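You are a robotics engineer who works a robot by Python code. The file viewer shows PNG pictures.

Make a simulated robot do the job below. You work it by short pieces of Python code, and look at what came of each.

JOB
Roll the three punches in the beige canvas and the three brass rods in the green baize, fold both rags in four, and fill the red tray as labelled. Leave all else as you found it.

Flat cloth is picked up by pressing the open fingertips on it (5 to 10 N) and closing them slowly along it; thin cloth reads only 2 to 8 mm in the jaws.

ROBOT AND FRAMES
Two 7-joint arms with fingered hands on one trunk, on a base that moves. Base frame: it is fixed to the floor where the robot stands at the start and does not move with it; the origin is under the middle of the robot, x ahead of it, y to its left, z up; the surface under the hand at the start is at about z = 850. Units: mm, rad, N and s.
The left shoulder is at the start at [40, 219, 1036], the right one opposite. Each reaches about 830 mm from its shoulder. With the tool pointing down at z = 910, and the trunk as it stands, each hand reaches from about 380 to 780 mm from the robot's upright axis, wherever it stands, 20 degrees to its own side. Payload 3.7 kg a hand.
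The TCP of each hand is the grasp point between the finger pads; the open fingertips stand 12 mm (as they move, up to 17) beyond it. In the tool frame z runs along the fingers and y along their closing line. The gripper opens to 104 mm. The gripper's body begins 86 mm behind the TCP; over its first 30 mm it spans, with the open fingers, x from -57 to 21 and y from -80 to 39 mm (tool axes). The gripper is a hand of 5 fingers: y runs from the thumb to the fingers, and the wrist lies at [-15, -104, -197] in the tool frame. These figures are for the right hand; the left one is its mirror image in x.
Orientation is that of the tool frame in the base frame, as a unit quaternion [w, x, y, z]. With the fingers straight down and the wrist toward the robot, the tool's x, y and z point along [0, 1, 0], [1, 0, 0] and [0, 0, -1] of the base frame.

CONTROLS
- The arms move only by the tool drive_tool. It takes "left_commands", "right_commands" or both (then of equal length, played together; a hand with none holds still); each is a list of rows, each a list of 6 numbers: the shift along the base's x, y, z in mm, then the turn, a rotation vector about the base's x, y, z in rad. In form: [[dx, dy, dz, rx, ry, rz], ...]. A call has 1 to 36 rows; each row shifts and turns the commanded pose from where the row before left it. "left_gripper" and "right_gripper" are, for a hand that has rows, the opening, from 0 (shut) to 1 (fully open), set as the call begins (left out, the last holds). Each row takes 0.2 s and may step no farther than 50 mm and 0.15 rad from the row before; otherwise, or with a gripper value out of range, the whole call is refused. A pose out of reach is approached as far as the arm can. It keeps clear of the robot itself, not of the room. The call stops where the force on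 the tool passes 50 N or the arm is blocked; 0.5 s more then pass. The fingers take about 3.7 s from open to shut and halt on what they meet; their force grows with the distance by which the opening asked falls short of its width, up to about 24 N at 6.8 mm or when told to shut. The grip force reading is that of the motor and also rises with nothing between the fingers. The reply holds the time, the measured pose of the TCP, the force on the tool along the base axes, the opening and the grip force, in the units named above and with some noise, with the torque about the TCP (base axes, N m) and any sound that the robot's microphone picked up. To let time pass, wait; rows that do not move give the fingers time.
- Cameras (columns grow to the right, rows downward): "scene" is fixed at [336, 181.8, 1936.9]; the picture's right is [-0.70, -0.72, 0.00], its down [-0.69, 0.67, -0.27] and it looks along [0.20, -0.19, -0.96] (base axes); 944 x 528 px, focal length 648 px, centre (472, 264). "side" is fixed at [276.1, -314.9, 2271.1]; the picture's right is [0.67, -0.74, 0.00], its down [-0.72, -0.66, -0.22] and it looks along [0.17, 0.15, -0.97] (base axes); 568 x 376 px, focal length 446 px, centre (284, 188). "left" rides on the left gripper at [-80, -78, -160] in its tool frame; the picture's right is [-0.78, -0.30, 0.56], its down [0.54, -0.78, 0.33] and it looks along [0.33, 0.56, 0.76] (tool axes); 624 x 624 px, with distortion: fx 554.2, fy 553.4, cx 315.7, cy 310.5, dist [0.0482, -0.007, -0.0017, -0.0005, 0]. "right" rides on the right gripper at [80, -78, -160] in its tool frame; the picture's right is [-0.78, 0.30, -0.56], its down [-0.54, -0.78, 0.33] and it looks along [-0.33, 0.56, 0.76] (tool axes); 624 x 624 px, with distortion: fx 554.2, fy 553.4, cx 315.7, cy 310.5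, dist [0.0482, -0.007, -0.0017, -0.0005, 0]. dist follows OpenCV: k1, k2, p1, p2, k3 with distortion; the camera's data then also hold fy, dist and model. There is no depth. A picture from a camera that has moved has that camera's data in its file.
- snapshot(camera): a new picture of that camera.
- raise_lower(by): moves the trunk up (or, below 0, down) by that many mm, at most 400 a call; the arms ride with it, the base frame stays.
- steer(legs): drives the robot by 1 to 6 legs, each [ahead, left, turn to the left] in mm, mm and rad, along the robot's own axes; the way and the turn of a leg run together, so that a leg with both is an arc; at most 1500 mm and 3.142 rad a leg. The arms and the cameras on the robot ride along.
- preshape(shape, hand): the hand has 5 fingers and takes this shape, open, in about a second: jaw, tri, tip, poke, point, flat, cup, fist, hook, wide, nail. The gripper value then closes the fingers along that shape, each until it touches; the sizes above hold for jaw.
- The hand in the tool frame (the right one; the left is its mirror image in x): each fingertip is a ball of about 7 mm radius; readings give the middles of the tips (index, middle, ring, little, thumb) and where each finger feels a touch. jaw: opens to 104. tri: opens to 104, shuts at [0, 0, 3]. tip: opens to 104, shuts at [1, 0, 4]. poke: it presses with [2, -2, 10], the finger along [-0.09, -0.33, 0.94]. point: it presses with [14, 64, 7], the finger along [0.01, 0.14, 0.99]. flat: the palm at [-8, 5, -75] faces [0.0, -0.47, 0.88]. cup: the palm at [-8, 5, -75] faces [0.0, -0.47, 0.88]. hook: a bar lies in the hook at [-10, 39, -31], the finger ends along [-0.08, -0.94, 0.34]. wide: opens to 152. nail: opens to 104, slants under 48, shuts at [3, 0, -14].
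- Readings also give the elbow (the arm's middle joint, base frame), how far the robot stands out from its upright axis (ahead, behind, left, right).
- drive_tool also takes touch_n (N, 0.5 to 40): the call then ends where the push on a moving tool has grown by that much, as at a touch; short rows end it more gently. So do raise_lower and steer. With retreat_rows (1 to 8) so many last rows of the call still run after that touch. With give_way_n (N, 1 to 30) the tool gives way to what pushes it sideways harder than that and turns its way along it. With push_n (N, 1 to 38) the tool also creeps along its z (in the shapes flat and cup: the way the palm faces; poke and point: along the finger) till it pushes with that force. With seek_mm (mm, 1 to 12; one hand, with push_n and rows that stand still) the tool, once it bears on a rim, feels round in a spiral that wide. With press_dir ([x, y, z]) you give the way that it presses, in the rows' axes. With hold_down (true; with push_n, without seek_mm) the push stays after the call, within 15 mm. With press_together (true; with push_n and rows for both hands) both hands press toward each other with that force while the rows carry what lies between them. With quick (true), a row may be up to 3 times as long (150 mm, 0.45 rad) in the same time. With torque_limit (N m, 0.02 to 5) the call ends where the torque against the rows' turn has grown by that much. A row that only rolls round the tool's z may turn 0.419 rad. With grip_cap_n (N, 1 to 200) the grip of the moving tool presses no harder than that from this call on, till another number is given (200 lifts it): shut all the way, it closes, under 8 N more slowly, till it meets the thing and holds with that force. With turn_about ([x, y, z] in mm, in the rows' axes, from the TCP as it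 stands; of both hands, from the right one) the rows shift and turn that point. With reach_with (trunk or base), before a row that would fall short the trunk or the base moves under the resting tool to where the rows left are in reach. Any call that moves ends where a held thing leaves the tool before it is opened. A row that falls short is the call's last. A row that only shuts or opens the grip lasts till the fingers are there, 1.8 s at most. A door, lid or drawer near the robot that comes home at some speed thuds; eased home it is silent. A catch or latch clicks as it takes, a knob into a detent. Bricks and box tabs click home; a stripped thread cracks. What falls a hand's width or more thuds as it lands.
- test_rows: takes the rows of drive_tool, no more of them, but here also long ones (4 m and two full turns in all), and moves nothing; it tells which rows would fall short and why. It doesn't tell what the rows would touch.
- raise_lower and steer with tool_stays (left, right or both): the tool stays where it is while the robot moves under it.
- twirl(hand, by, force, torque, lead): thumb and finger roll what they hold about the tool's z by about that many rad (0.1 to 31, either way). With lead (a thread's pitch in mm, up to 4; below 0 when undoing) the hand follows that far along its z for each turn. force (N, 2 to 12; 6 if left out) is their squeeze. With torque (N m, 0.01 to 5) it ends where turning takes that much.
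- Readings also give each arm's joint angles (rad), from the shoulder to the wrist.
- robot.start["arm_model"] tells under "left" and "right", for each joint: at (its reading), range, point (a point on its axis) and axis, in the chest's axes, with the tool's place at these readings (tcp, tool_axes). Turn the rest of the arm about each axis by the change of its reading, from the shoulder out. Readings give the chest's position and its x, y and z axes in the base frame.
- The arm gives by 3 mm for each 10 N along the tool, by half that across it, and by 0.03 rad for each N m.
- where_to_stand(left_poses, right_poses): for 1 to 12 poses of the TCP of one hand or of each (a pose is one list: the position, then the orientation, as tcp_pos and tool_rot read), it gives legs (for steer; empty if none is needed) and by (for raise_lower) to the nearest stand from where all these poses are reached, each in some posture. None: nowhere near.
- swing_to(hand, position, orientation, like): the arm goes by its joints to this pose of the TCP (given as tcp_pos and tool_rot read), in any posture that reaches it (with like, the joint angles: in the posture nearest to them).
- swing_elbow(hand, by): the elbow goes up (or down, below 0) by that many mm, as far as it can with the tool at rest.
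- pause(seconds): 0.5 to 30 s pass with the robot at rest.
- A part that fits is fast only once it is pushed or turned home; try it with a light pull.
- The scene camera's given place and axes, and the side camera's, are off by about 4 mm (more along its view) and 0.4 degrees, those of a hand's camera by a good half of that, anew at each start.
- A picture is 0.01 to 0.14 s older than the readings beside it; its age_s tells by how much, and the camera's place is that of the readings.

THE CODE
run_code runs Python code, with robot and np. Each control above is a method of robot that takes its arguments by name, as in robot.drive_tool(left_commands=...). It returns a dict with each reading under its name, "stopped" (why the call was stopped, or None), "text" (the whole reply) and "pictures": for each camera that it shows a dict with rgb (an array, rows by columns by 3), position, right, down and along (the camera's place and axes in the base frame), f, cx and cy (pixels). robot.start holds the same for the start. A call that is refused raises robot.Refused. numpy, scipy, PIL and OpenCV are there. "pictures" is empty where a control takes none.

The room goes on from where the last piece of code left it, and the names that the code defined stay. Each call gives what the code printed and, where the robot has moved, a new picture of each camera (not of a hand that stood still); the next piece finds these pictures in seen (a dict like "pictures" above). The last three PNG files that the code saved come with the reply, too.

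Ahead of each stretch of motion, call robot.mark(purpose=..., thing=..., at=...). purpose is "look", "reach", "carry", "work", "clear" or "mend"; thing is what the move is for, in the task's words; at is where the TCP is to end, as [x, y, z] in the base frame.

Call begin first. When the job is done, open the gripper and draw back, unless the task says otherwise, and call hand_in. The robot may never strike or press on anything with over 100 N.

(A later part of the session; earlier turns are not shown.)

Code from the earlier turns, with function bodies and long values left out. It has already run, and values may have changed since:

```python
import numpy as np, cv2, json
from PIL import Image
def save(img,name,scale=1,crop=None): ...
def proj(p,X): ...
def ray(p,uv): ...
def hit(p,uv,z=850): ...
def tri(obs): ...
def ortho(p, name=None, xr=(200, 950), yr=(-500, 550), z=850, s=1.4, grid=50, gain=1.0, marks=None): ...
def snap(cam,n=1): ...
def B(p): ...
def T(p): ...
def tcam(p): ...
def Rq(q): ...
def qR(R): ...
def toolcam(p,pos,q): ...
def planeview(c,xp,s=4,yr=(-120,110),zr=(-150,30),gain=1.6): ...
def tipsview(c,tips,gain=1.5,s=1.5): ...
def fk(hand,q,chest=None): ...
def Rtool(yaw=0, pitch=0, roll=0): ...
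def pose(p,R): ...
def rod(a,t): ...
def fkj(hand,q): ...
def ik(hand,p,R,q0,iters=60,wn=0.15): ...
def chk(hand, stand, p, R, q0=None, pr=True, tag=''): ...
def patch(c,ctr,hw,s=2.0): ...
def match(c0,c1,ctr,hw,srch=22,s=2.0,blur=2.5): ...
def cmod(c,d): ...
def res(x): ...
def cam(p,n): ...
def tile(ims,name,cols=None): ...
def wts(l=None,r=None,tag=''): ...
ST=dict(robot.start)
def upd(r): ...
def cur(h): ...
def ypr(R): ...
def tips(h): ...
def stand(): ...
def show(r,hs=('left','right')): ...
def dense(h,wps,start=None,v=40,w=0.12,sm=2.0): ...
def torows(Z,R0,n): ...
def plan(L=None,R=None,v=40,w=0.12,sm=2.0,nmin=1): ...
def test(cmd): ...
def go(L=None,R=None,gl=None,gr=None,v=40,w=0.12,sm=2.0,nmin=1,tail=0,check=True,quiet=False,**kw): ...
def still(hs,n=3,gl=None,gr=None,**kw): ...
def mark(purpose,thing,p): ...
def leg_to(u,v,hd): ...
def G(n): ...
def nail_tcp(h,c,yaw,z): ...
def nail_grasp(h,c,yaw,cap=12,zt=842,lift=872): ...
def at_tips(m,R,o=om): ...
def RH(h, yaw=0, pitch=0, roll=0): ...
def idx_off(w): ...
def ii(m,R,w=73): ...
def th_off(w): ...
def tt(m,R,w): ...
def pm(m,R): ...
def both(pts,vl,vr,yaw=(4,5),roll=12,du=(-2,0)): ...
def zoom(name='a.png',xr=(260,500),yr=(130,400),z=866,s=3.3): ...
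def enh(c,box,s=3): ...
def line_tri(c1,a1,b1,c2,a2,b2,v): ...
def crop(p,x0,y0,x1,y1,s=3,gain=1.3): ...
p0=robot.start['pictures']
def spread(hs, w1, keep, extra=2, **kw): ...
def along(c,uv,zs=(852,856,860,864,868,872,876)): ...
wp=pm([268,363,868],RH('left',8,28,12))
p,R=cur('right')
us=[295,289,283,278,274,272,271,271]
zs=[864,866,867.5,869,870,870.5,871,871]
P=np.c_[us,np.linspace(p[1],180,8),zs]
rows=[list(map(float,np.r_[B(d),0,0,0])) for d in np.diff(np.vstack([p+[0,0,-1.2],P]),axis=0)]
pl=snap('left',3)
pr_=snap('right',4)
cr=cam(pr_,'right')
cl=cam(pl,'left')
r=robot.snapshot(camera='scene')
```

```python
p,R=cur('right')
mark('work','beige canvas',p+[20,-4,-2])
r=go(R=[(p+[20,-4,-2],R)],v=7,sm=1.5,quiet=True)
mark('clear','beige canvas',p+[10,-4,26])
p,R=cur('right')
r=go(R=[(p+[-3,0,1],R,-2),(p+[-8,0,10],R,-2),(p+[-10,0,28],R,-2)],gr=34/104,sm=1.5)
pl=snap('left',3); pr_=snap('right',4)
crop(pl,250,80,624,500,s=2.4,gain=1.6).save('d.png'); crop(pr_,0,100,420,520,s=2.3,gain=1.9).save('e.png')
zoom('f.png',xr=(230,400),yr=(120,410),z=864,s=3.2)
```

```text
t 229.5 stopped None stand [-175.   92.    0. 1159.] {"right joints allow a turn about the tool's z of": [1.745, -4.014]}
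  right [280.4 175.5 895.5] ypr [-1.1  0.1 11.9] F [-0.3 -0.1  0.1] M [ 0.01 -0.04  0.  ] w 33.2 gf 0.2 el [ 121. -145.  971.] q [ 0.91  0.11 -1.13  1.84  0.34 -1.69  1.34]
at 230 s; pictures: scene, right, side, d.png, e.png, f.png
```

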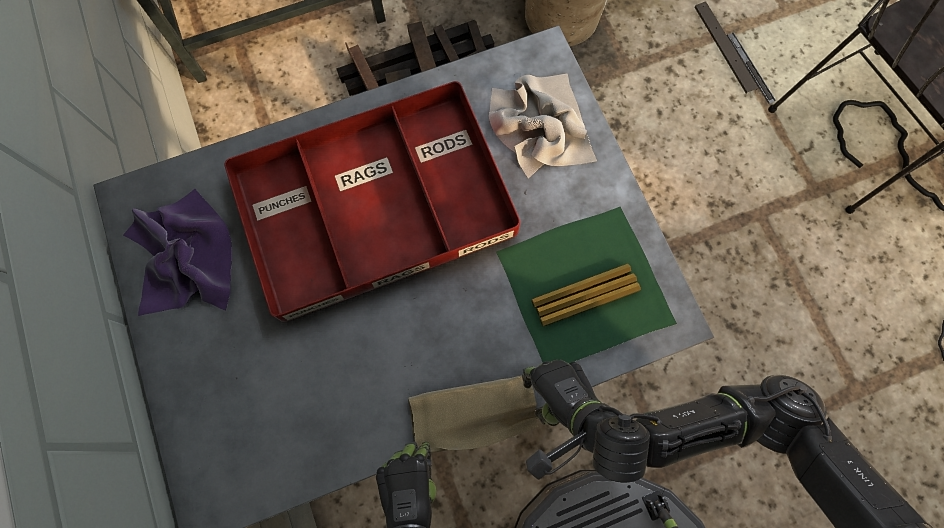

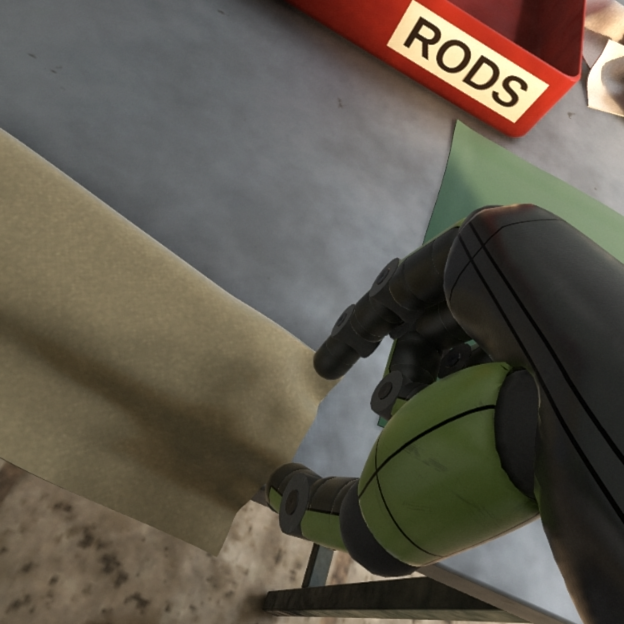

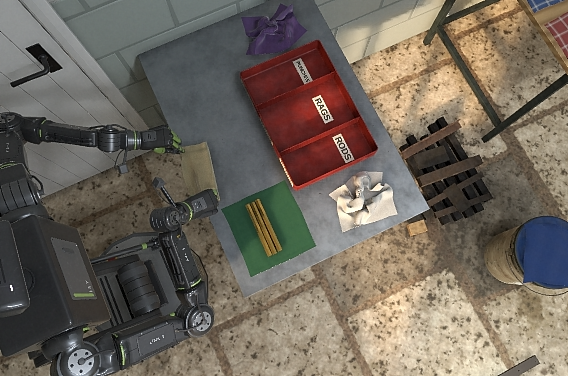

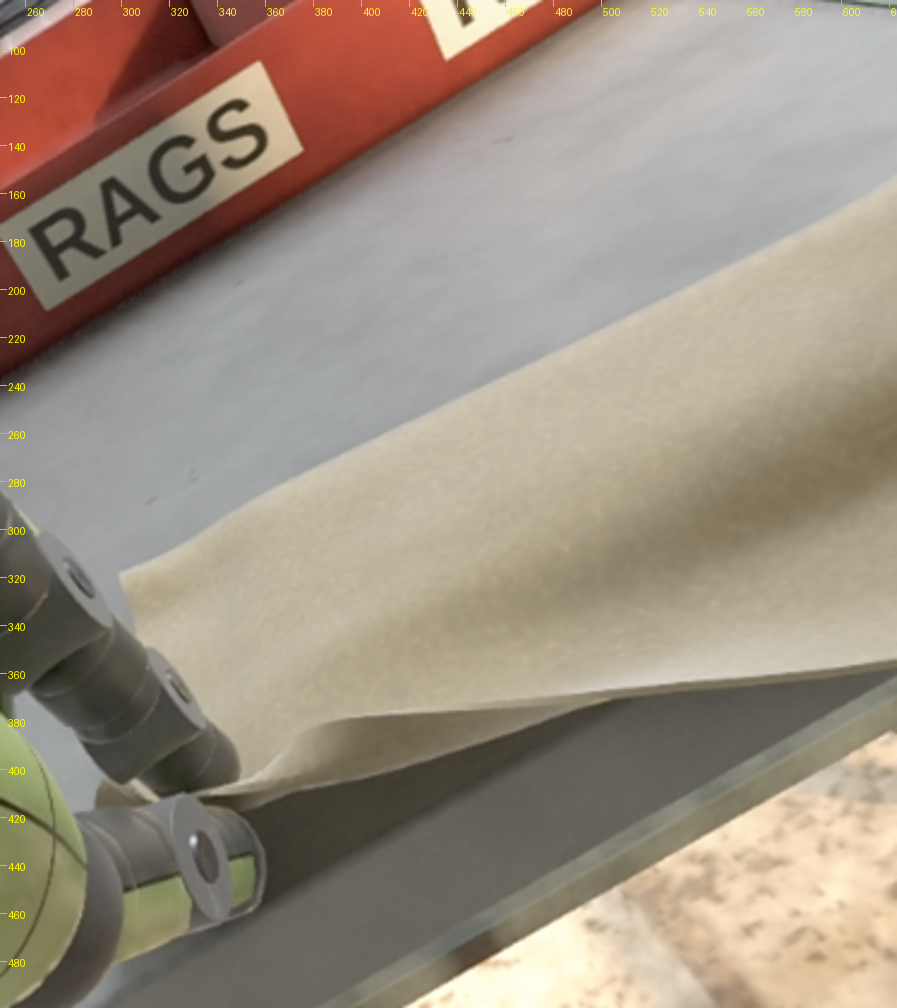

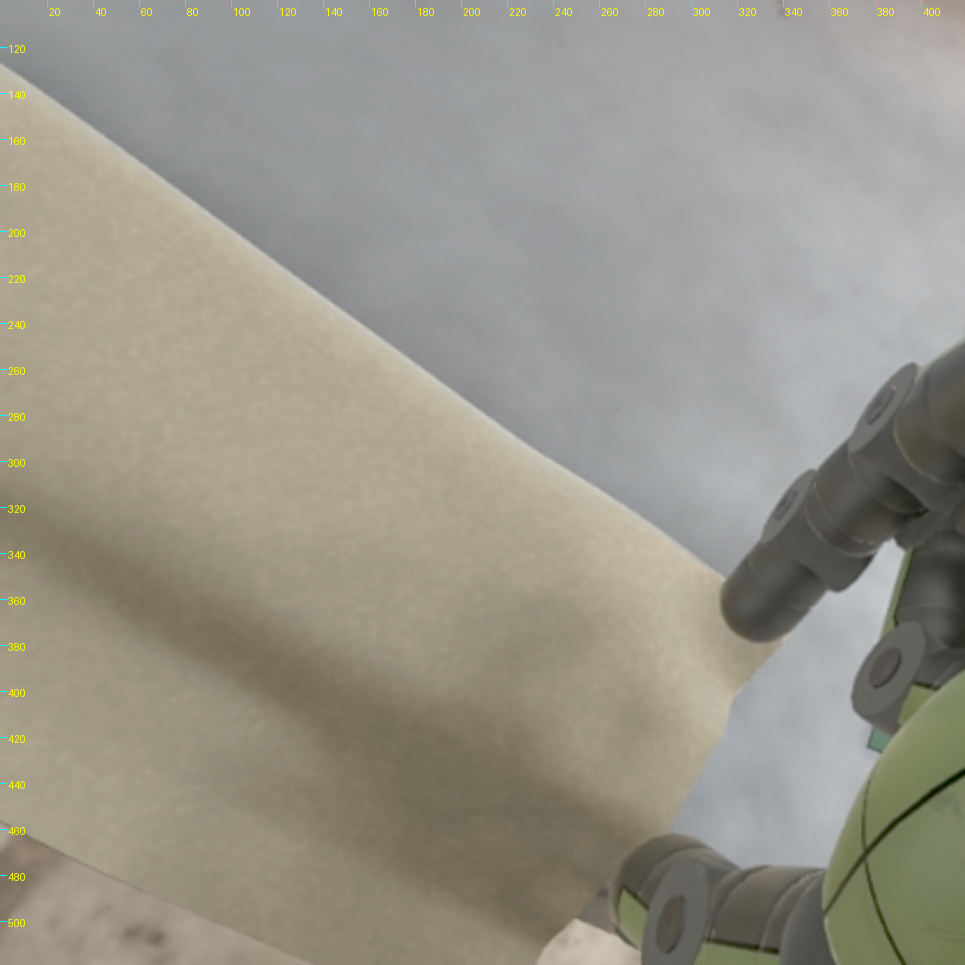

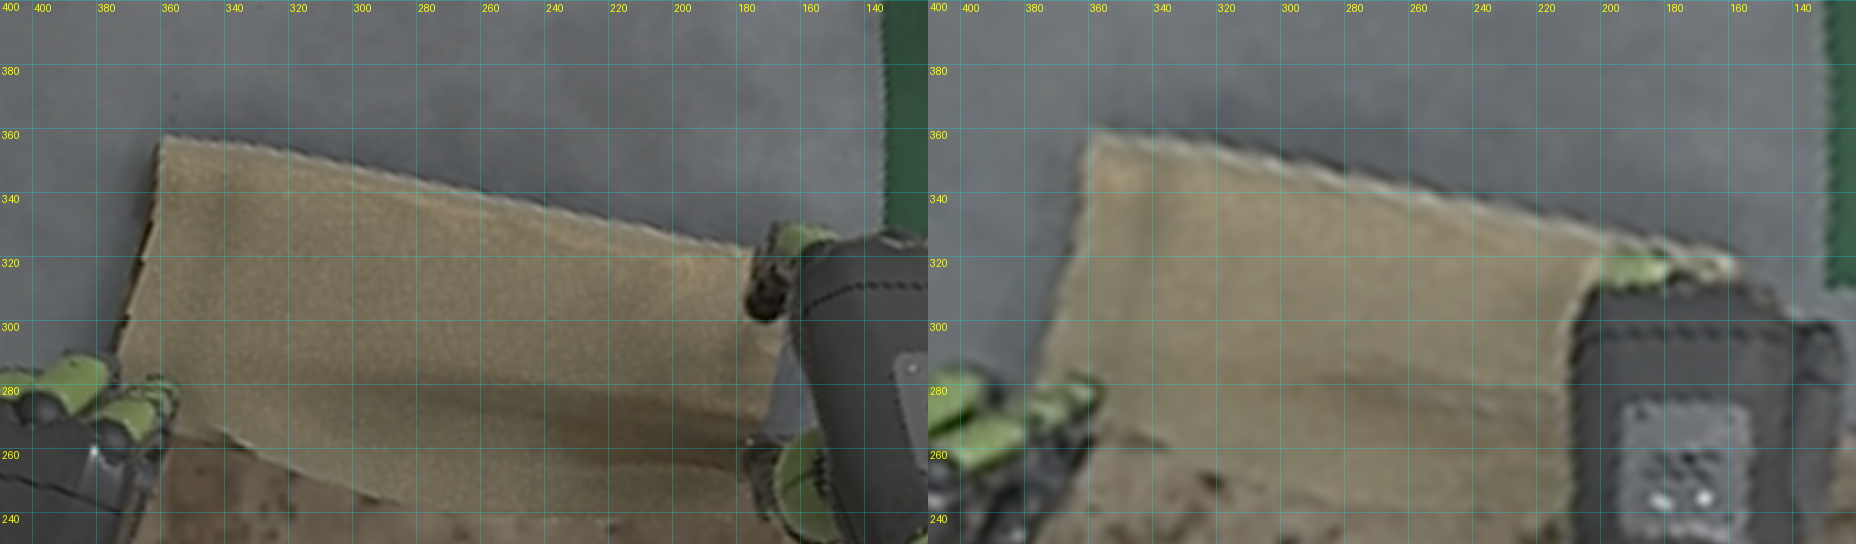

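```python
q0=np.array(ST['left_joint angles'])
print(stand(), ST.get('robot stands out') , [k for k in ST])
for u0 in (40,80,120,160):
  for v0 in (130,170,210):
    for yaw in (-90,):
        for pit in (0,10):
            chk('left',(u0,v0,0,1159),[700,451,866],Rtool(yaw,pit,0),q0=np.array([0.56,0.94,-0.56,1.87,1.,-1.14,0.46]),tag=f'{u0},{v0},p{pit}')
chk('left',stand(),[312,268,862],Rtool(-12,0,0),q0=np.array([0.56,0.94,-0.56,1.87,1.,-1.14,0.46]),tag='grasp')
```

```text
(np.float64(-175.1402424515447), np.float64(91.72434504543565), np.float64(0.14112488746330468), 1158.9) None ['stopped', 'text', 't', 'left_tcp_pos', 'left_tool_rot', 'left_force', 'left_moment', 'left_grip_width', 'left_grasp_force', 'left_shape', 'left_fingertips', 'left_joint angles', 'left_elbow', 'right_tcp_pos', 'right_tool_rot', 'right_force', 'right_moment', 'right_grip_width', 'right_grasp_force', 'right_shape', 'right_fingertips', 'right_joint angles', 'right_elbow', 'trunk travel left (down, up)', 'robot x, y, heading', 'stands out', 'chest position', 'chest axes', 'pictures', 'arm_model', "left joints allow a turn about the tool's z of", "right joints allow a turn about the tool's z of", 'right_touch', 'stopped in row 9 (right hand)', 'left_mean force', 'right_mean force', 'stopped in row 5 (right hand)', 'stopped in row 4 (right hand)', 'stopped in row 6 (left hand)', 'stopped in row 6 (right hand)', 'left_touch', 'stopped in row 11 (left hand)', 'stopped in row 15 (left hand)']
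40,130,p0 left err 55.2 0.05 q [ 1.41  0.33 -0.81  0.05  1.43 -1.62 -1.89] margin 0.02 j4 elbow [ 385.  439. 1125.]
40,130,p10 left err 67.9 0.06 q [ 1.38  0.38 -0.73  0.05  1.53 -1.69 -1.93] margin 0.02 j4 elbow [ 379.  453. 1119.]
40,170,p0 left err 45.3 0.04 q [ 1.41  0.27 -0.82  0.05  1.45 -1.59 -1.84] margin 0.02 j4 elbow [ 389.  460. 1123.]
40,170,p10 left err 56.4 0.05 q [ 1.38  0.32 -0.74  0.05  1.55 -1.65 -1.89] margin 0.02 j4 elbow [ 384.  476. 1116.]
40,210,p0 left err 37.5 0.03 q [ 1.4   0.21 -0.83  0.05  1.47 -1.55 -1.79] margin 0.02 j4 elbow [ 393.  482. 1121.]
40,210,p10 left err 46.9 0.04 q [ 1.37  0.26 -0.75  0.05  1.56 -1.6  -1.85] margin 0.02 j4 elbow [ 389.  497. 1114.]
80,130,p0 left err 22.1 0.02 q [ 1.39  0.35 -0.81  0.05  1.47 -1.64 -1.91] margin 0.02 j4 elbow [ 422.  444. 1121.]
80,130,p10 left err 34.5 0.03 q [ 1.35  0.4  -0.73  0.08  1.56 -1.7  -1.93] margin 0.04 j4 elbow [ 415.  461. 1111.]
80,170,p0 left err 11.7 0.01 q [ 1.39  0.29 -0.83  0.05  1.49 -1.61 -1.86] margin 0.02 j4 elbow [ 427.  465. 1119.]
80,170,p10 left err 22.3 0.02 q [ 1.35  0.35 -0.75  0.09  1.59 -1.66 -1.89] margin 0.05 j4 elbow [ 420.  484. 1107.]
80,210,p0 left err 2.2 0.00 q [ 1.38  0.24 -0.85  0.1   1.51 -1.57 -1.78] margin 0.06 j4 elbow [ 430.  490. 1113.]
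80,210,p10 left err 12.6 0.01 q [ 1.34  0.29 -0.76  0.09  1.61 -1.62 -1.84] margin 0.05 j4 elbow [ 425.  506. 1105.]
120,130,p0 left err 0.0 0.00 q [ 1.23  0.57 -0.92  0.54  1.68 -1.62 -1.67] margin 0.39 j6 elbow [ 426.  506. 1079.]
120,130,p10 left err 2.0 0.00 q [ 1.3   0.45 -0.77  0.15  1.64 -1.72 -1.91] margin 0.12 j4 elbow [ 447.  475. 1097.]
120,170,p0 left err 0.0 0.00 q [ 1.19  0.57 -0.93  0.71  1.69 -1.57 -1.54] margin 0.44 j6 elbow [ 422.  547. 1068.]
120,170,p10 left err 0.0 0.00 q [ 1.18  0.53 -0.83  0.52  1.76 -1.63 -1.69] margin 0.38 j6 elbow [ 427.  536. 1066.]
120,210,p0 left err 0.0 0.00 q [ 1.16  0.55 -0.93  0.82  1.68 -1.52 -1.43] margin 0.49 j6 elbow [ 423.  580. 1060.]
120,210,p10 left err 0.0 0.00 q [ 1.13  0.53 -0.83  0.69  1.77 -1.56 -1.56] margin 0.44 j6 elbow [ 422.  576. 1052.]
160,130,p0 left err 0.0 0.00 q [ 1.1   0.76 -0.92  0.94  1.76 -1.56 -1.5 ] margin 0.44 j6 elbow [ 422.  556. 1061.]
160,130,p10 left err 0.0 0.00 q [ 1.07  0.73 -0.84  0.79  1.86 -1.62 -1.62] margin 0.38 j6 elbow [ 424.  549. 1053.]
160,170,p0 left err 0.0 0.00 q [ 1.07  0.73 -0.92  1.05  1.74 -1.52 -1.39] margin 0.49 j6 elbow [ 424.  590. 1053.]
160,170,p10 left err 0.0 0.00 q [ 1.02  0.71 -0.81  0.93  1.85 -1.56 -1.51] margin 0.45 j6 elbow [ 422.  586. 1042.]
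160,210,p0 left err 0.0 0.00 q [ 1.06  0.69 -0.92  1.12  1.71 -1.48 -1.29] margin 0.53 j6 elbow [ 429.  619. 1046.]
160,210,p10 left err 0.0 0.00 q [ 0.99  0.68 -0.8   1.03  1.81 -1.5  -1.41] margin 0.50 j6 elbow [ 423.  618. 1032.]
grasp left err 0.0 0.00 q [ 0.72  0.78 -0.85  2.01  0.64 -1.35  0.72] margin 0.50 j4 elbow [ 31. 525. 992.]
at 230 s; pictures: none, as the robot has not moved
```

```python
ortho(cam(p0['scene'],'scene'),'a.png',xr=(250,950),yr=(-200,800),s=1.5,gain=1.3,z=856)
cr=cam(pr_,'right'); cl=cam(pl,'left')
def lc(I,k=2.5):
    a=np.array(I).astype(float); g=a.mean(2); m=cv2.GaussianBlur(g,(0,0),1.5); return Image.fromarray(np.clip((m-np.median(m))*k+128,0,255).astype(np.uint8)).convert('RGB')
tile([ortho(c,None,xr=(230,380),yr=(140,390),z=864,s=3.6,grid=20,gain=1.2) for c in (cl,cr)],'b.png',2)
```

```text
at 230 s; pictures: a.png, b.png
```

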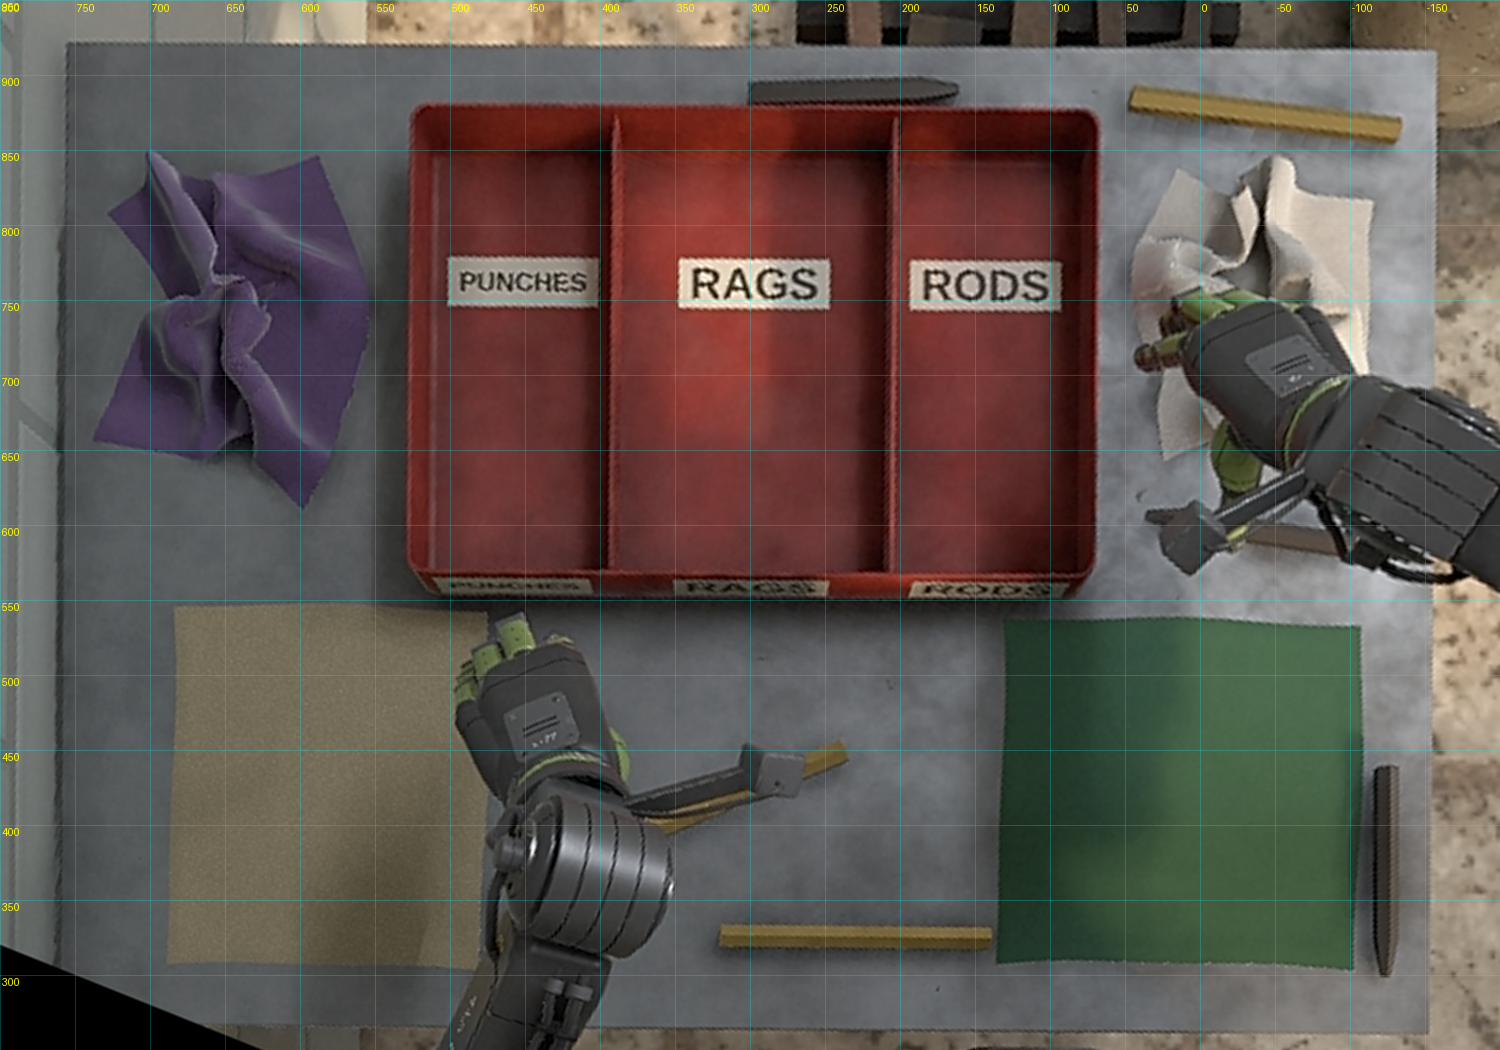

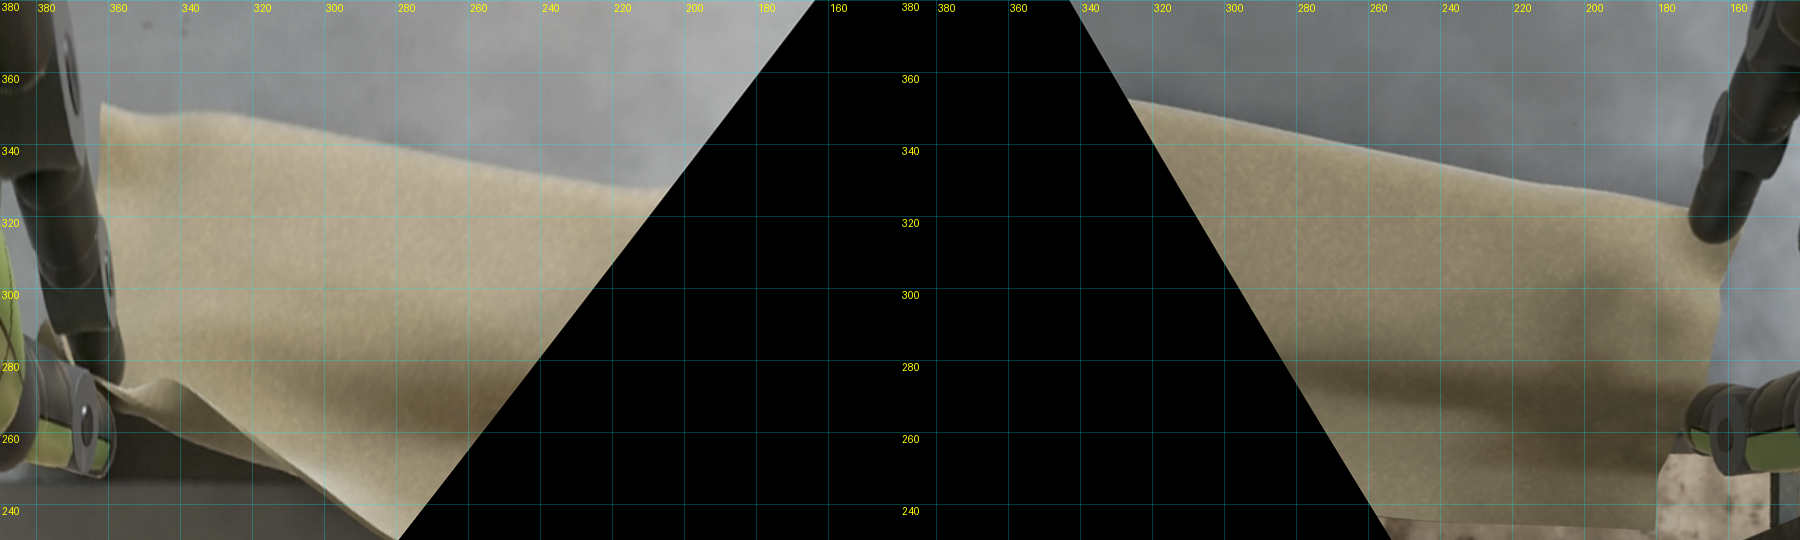

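```python
p,R=cur('left'); pr,Rr=cur('right')
mark('clear','beige canvas',[258,345,915])
r=go(L=[(p+[-4,0,-1],R,-2),(p+[-10,-2,10],R,-1.5),([262,340,920],RH('left',10,14,7))],R=[(pr+[-10,-20,35],Rr),([225,-50,1000],RH('right',0,22,5))],gl=40/104,v=40,w=0.1,quiet=True)
upd(robot.preshape(shape='jaw',hand='left'))
Rg=Rtool(-12,0,0); pg=np.array([309,274,864.])
mark('reach','beige canvas roll',pg)
r=go(L=[(pg+[-8,12,48],Rtool(-12,2,-1)),(pg+[0,0,22],Rg,14)],gl=66/104,v=22,w=0.08,tail=1)
print(np.round(tips('left'),1))
pl=snap('left',2); cl=cam(pl,'left')
ortho(cl,'b.png',xr=(220,390),yr=(140,390),z=860,s=3.6,grid=20,gain=1.4,marks=tips('left'))
zoom('f.png',xr=(230,400),yr=(120,410),z=864,s=3.2)
```

```text
Traceback (most recent call last):
  File "code77", line 3, in <module>
    r=go(L=[(p+[-4,0,-1],R,-2),(p+[-10,-2,10],R,-1.5),([262,340,920],RH('left',10,14,7))],R=[(pr+[-10,-20,35],Rr),([225,-50,1000],RH('right',0,22,5))],gl=40/104,v=40,w=0.1,quiet=True)
  File "code11", line 53, in go
    if 'short' in t: raise RuntimeError(t)
                     ^^^^^^^^^^^^^^^^^^^^^
RuntimeError: right hand would fall short: row 7, 8, 9 (row 7: joint 4 at its end (1 is at the shoulder); short by 10.0 mm and 0.017 rad; the last pose is in reach with the trunk moved by -150.0 mm; with reach_with the robot looks for a place from which the rows are in reach)
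left fingertips at the last pose, as now bent (base frame): [[374.0, 212.0, 917.0], [365.0, 237.0, 974.0], [371.0, 254.0, 979.0], [376.0, 266.0, 983.0], [365.0, 221.0, 914.0]]
right fingertips at the last pose, as now bent (base frame): [[212.0, -139.0, 1005.0], [165.0, -135.0, 1041.0], [154.0, -149.0, 1047.0], [147.0, -159.0, 1050.0], [169.0, -122.0, 988.0]]
at 230 s; pictures: scene, side
```

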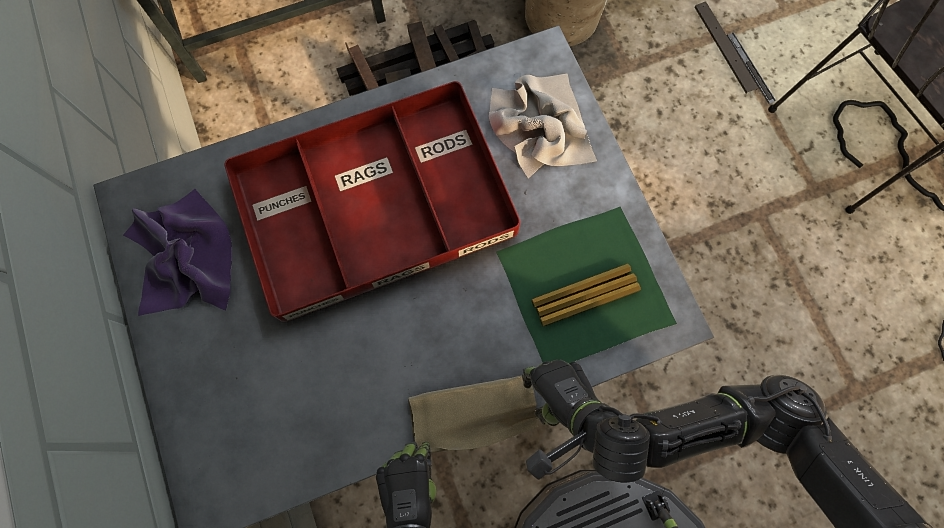

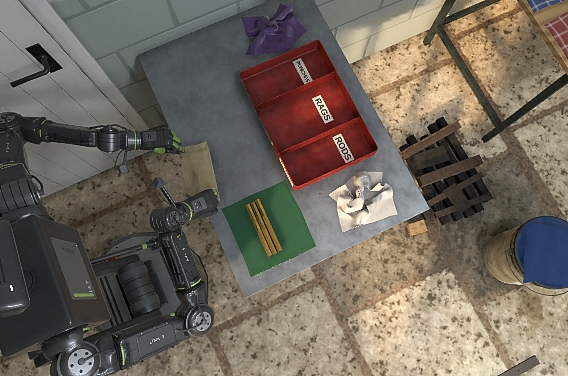

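```python
p,R=cur('left'); pr,Rr=cur('right')
mark('clear','beige canvas',[262,340,920])
r=go(L=[(p+[-4,0,-1],R,-2),(p+[-10,-2,10],R,-1.5),([262,340,920],RH('left',10,14,7))],R=[(pr+[0,-20,30],Rr),([295,-70,970],RH('right',0,18,5))],gl=40/104,v=40,w=0.1,quiet=True)
upd(robot.preshape(shape='jaw',hand='left'))
Rg=Rtool(-12,0,0); pg=np.array([309,274,864.])
mark('reach','beige canvas roll',pg)
r=go(L=[(pg+[-8,12,48],Rtool(-12,2,-1)),(pg+[0,0,22],Rg,14)],gl=66/104,v=22,w=0.08,tail=1)
print(np.round(tips('left'),1))
pl=snap('left',2); cl=cam(pl,'left')
ortho(cl,'b.png',xr=(220,390),yr=(140,390),z=860,s=3.6,grid=20,gain=1.4,marks=tips('left'))
zoom('f.png',xr=(230,400),yr=(120,410),z=864,s=3.2)
```

```text
t 235.7 stopped None stand [-175.   92.    0. 1159.] {"left joints allow a turn about the tool's z of": [3.665, -0.873]}
  left [309.4 274.6 886.4] ypr [-12.4   0.2   0.1] F [-0.   0.3 -0.2] M [-0.05 -0.02 -0.02] w 66.8 gf 0.0 el [ 26. 516. 978.] q [ 0.66  0.74 -0.68  2.05  0.66 -1.46  0.63]
[[347.  260.5 882.1]
 [350.9 276.3 882.8]
 [355.  292.2 886.3]
 [359.7 306.2 898.2]
 [269.2 283.2 883.6]]
at 236 s; pictures: scene, right, left, side, b.png, f.png
```

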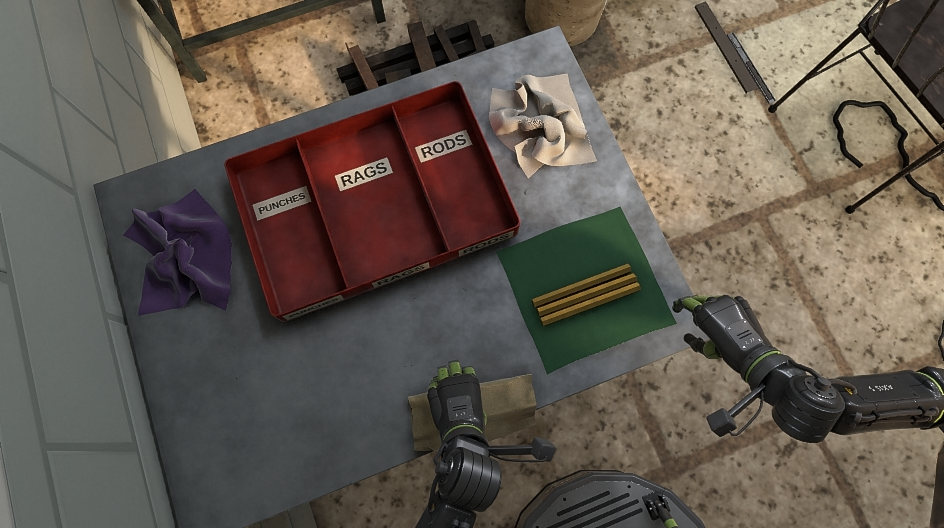

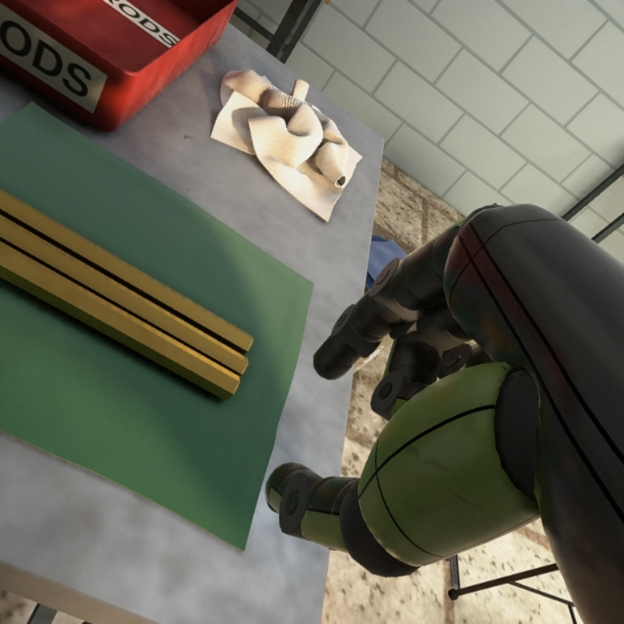

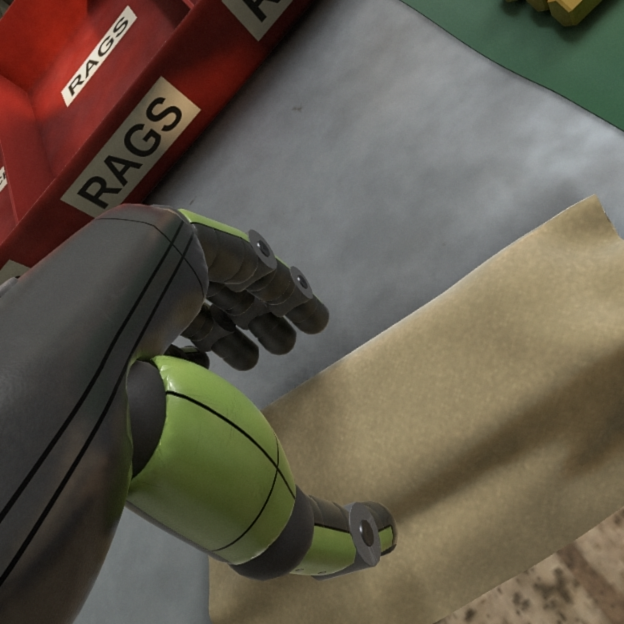

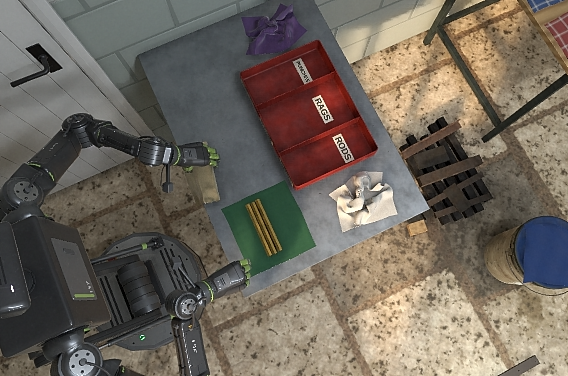

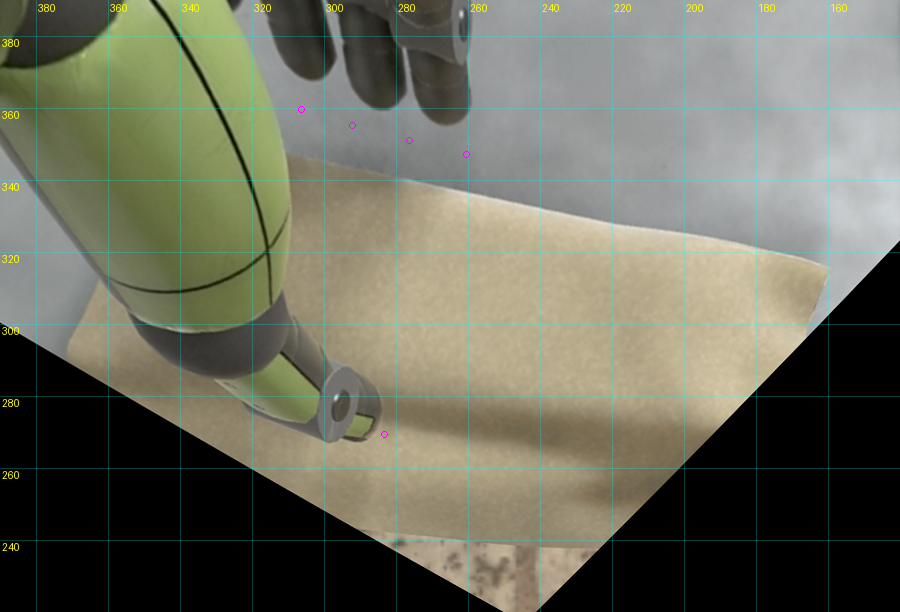

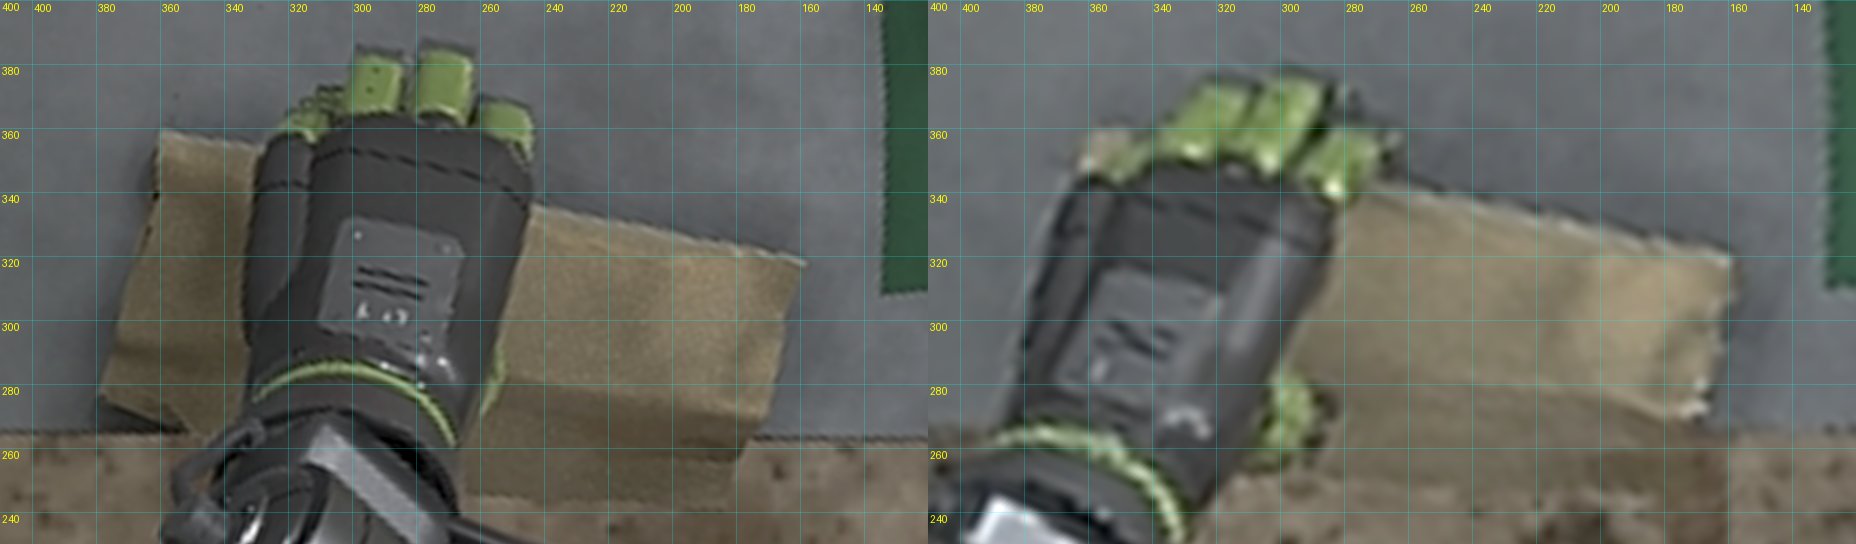

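```python
f0=T(ST['left_force'])
r=go(L=[(pg+[0,0,1],Rg)],v=9,sm=1.5,quiet=True)
r=still(('left',),3,push_n=4,press_dir=[0,0,-1])
print(np.round(tips('left'),1))
r=upd(robot.drive_tool(left_commands=[list(map(float,np.r_[B([1.0,-0.2,0]),0,0,0]))]*4+[[0.]*6]*5,left_gripper=0,grip_cap_n=18,push_n=3,press_dir=[0,0,-1])); show(r,['left'])
print(np.round(tips('left'),1))
```

```text
t 237.8 stopped None stand [-175.   92.    0. 1159.] {'left_mean force': [0.35, 0.14, 0.96], 'left_touch': [None, [6.7, 40.0, 11.7], None, None, None], 'right_mean force': [-0.18, -0.21, 0.25], "left joints allow a turn about the tool's z of": [3.491, -0.873]}
  left [308.8 274.6 861.7] ypr [-11.9   0.3  -0. ] F [0.5 0.2 3.6] M [-0.    0.14 -0.03] w 66.8 gf 0.1 el [ 17. 514. 969.] q [ 0.61  0.74 -0.7   2.03  0.61 -1.4   0.63]
[[346.5 260.9 857.5]
 [350.3 276.8 858.1]
 [354.3 292.7 861.6]
 [358.8 306.8 873.4]
 [268.6 282.9 858.8]]
t 240.1 stopped None stand [-175.   92.    0. 1159.] {'left_mean force': [1.62, -0.47, 3.53], 'left_touch': [[-8.3, 18.0, 11.9], [6.8, 13.7, 11.9], None, None, None], 'right_mean force': [-0.19, -0.2, 0.24], "left joints allow a turn about the tool's z of": [3.491, -0.873]}
  left [313.6 274.1 862.5] ypr [-11.9   0.3  -0. ] F [2.2 0.  5. ] M [-0.04 -0.06 -0.01] w 39.9 gf 0.0 el [ 20. 513. 969.] q [ 0.62  0.73 -0.7   2.01  0.61 -1.4   0.63]
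[[329.8 264.8 856.5]
 [332.  281.7 857.7]
 [330.5 299.6 861. ]
 [364.6 306.7 875.3]
 [269.3 282.  859.9]]
at 240 s; pictures: scene, left, side
```

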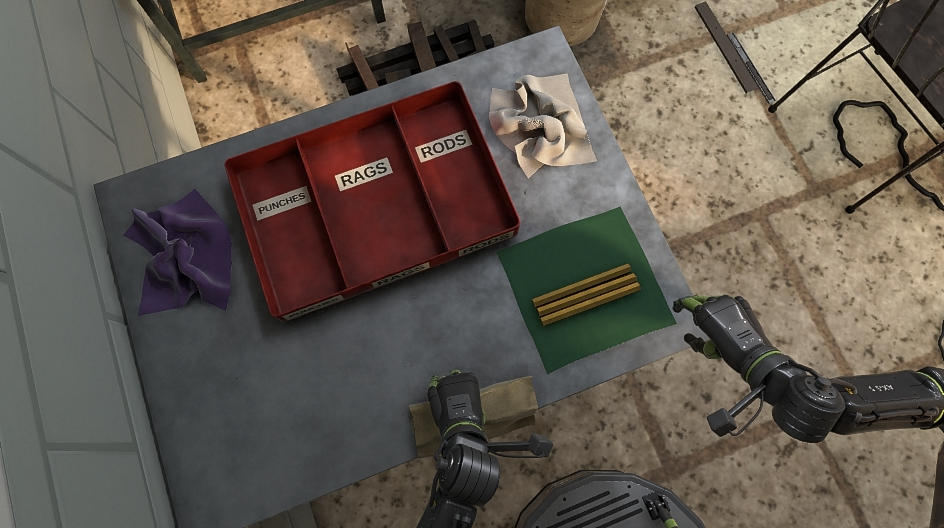

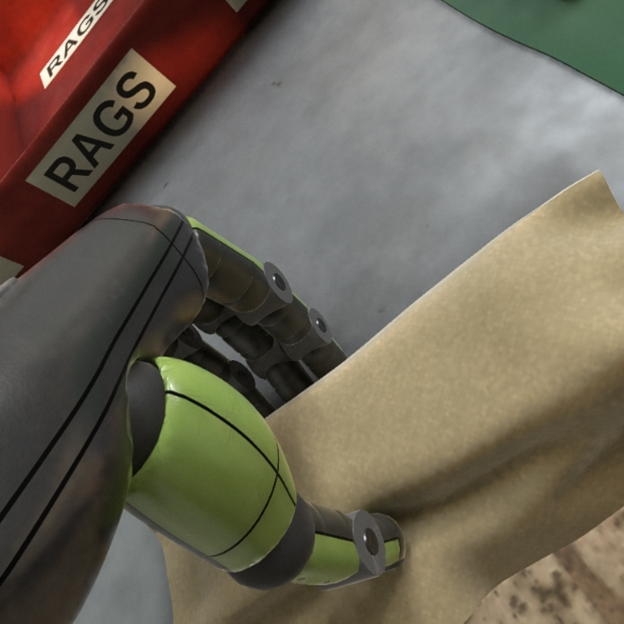

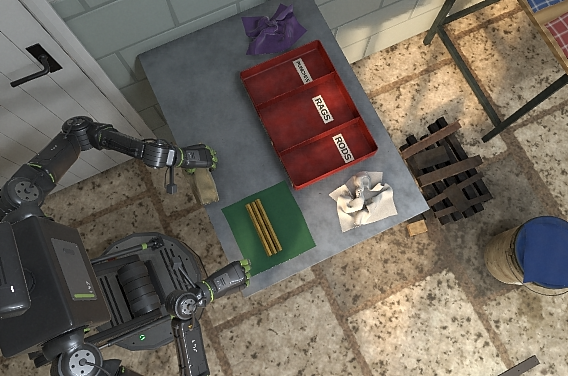

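```python
r=still(('left',),5,gl=0,grip_cap_n=18)
print(np.round(tips('left'),1)); print(r['text'][:1500])
```

```text
t 242.4 stopped None stand [-175.   92.    0. 1159.] {'left_mean force': [0.82, 0.12, 4.11], 'left_touch': [[-8.9, 12.6, 11.9], None, None, None, None], 'right_mean force': [-0.18, -0.2, 0.25], "left joints allow a turn about the tool's z of": [3.491, -0.873]}
  left [313.1 274.  862.1] ypr [-12.    0.3  -0. ] F [0.7 0.4 4. ] M [-0.09 -0.06 -0.06] w 36.0 gf 18.3 el [ 19. 513. 969.] q [ 0.62  0.73 -0.7   2.01  0.61 -1.4   0.63]
[[324.6 264.9 856.9]
 [326.4 281.2 857.4]
 [327.2 299.7 860.8]
 [357.9 308.3 873.6]
 [268.6 281.3 859.1]]
t: 242.4
left_tcp_pos: [393.4, 135.4, 862.1]
left_tool_rot: [0.002, 0.884, 0.468, 0.001]
left_force: [0.8, 0.1, 4.0]
left_mean force: [0.82, 0.12, 4.11]
left_moment: [-0.1, -0.02, -0.06]
left_grip_width: 36.0
left_grasp_force: 18.3
left_shape: jaw
left_fingertips: [[-6.5, 13.1, 5.3], [9.8, 11.5, 4.8], [28.1, 8.5, 1.3], [42.9, 36.8, -11.3], [-2.1, -45.0, 2.8]]
left_touch: [[-8.9, 12.6, 11.9], -, -, -, -]
left_joint angles: [0.618, 0.731, -0.698, 2.012, 0.611, -1.396, 0.627]
left_elbow: [211.9, 468.0, 968.9]
right_tcp_pos: [246.7, -176.9, 969.8]
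right_tool_rot: [0.105, 0.814, 0.558, 0.122]
right_force: [-0.3, -0.2, 0.4]
right_mean force: [-0.18, -0.2, 0.25]
right_moment: [0.01, 0.01, 0.03]
right_grip_width: 33.2
right_grasp_force: 0.0
right_shape: tip
right_fingertips: [[-0.2, 24.2, 4.1], [-9.5, -4.4, -47.0], [-25.0, -6.7, -56.5], [-36.2, -7.5, -61.3], [-0.1, -24.5, 2.8]]
right_joint angles: [0.888, 0.895, -0.941, 2.351, 0.443, -1.468, 1.187]
right_elbow: [-104.1, -352.0, 1035.9]
left joints allow a turn about the tool's z of: [3.491, -0.873]
trunk travel left (down, up): [-396.0, 75.0]
robot x, y, heading: [-127.5, 151.1, -0.385]
stands out: [540.0, 350.0, 500.0, 530.0]
chest position: [-125.7, 150.2, 1158.9]
chest axes: [[0.926, -0.3776, -0.0013], [0.3776, 0.926, 0.0002], [0.0011, -0.0007, 1.0]]
at 242 s; pictures: scene, left, side
```

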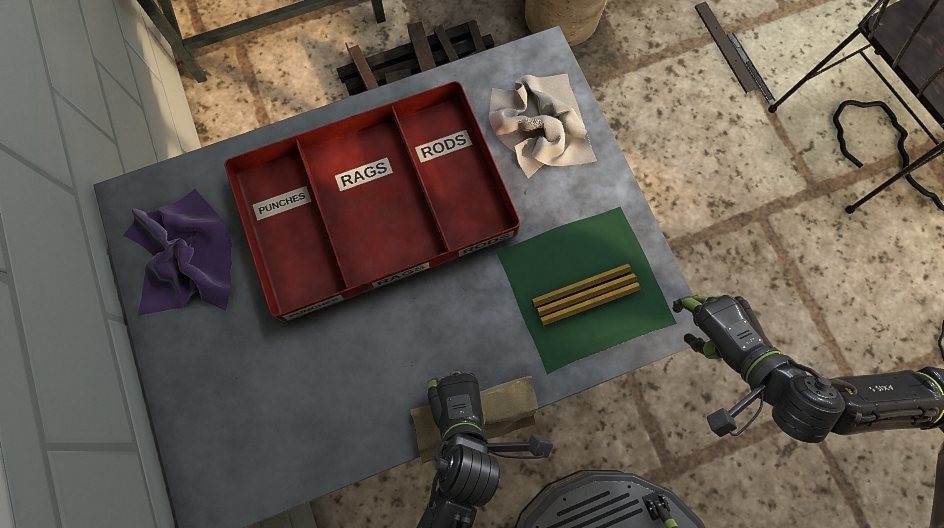

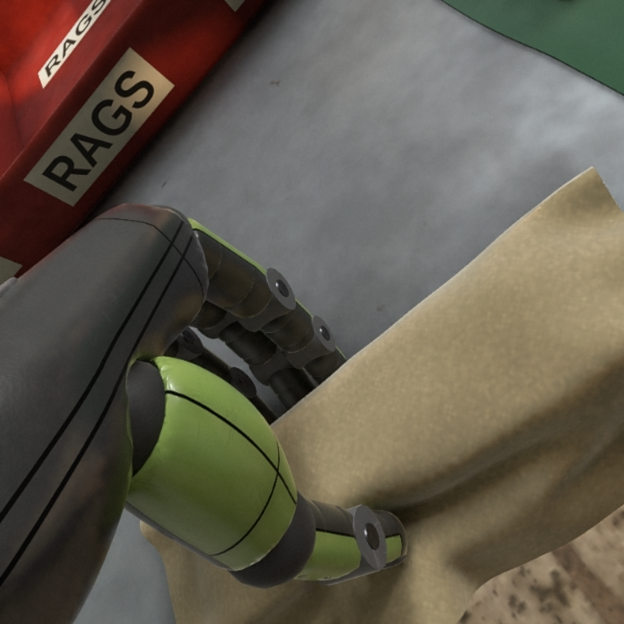

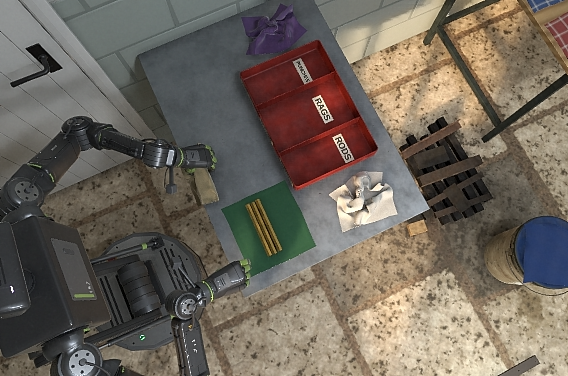

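```python
p,R=cur('left')
mark('carry','beige canvas roll',[685,451,866])
r=go(L=[(p+[2,0,8],R,5),(p+[25,0,25],R,10),(p+[45,5,62],R,16)],sm=1.5,tail=3)
print(np.round(tips('left'),1), ST['left_mean force'])
pl=snap('left',2); cl=cam(pl,'left')
zoom('f.png',xr=(230,440),yr=(120,410),z=920,s=3.0)
```

```text
t 244.1 stopped stopped in row 7 (left hand): the held thing left the tool; the commanded pose is now the measured one stand [-175.   92.    0. 1159.] {"left joints allow a turn about the tool's z of": [3.316, -0.873], 'stopped in row 7 (left hand)': 'the held thing left the tool; the commanded pose is now the measured one'}
  left [345.4 276.  899.9] ypr [-12.   -0.3   0.2] F [-0.1  0.2 -0.1] M [-0.04 -0.02 -0.02] w 3.1 gf 0.1 el [ 52. 501. 985.] q [ 0.76  0.68 -0.68  1.91  0.69 -1.47  0.56]
[[344.5 269.7 896.7]
 [348.6 286.3 895.4]
 [353.1 302.  899.6]
 [383.  310.9 912. ]
 [327.1 280.2 896.9]] [0.82, 0.12, 4.11]
at 244 s; pictures: scene, left, side, f.png
```

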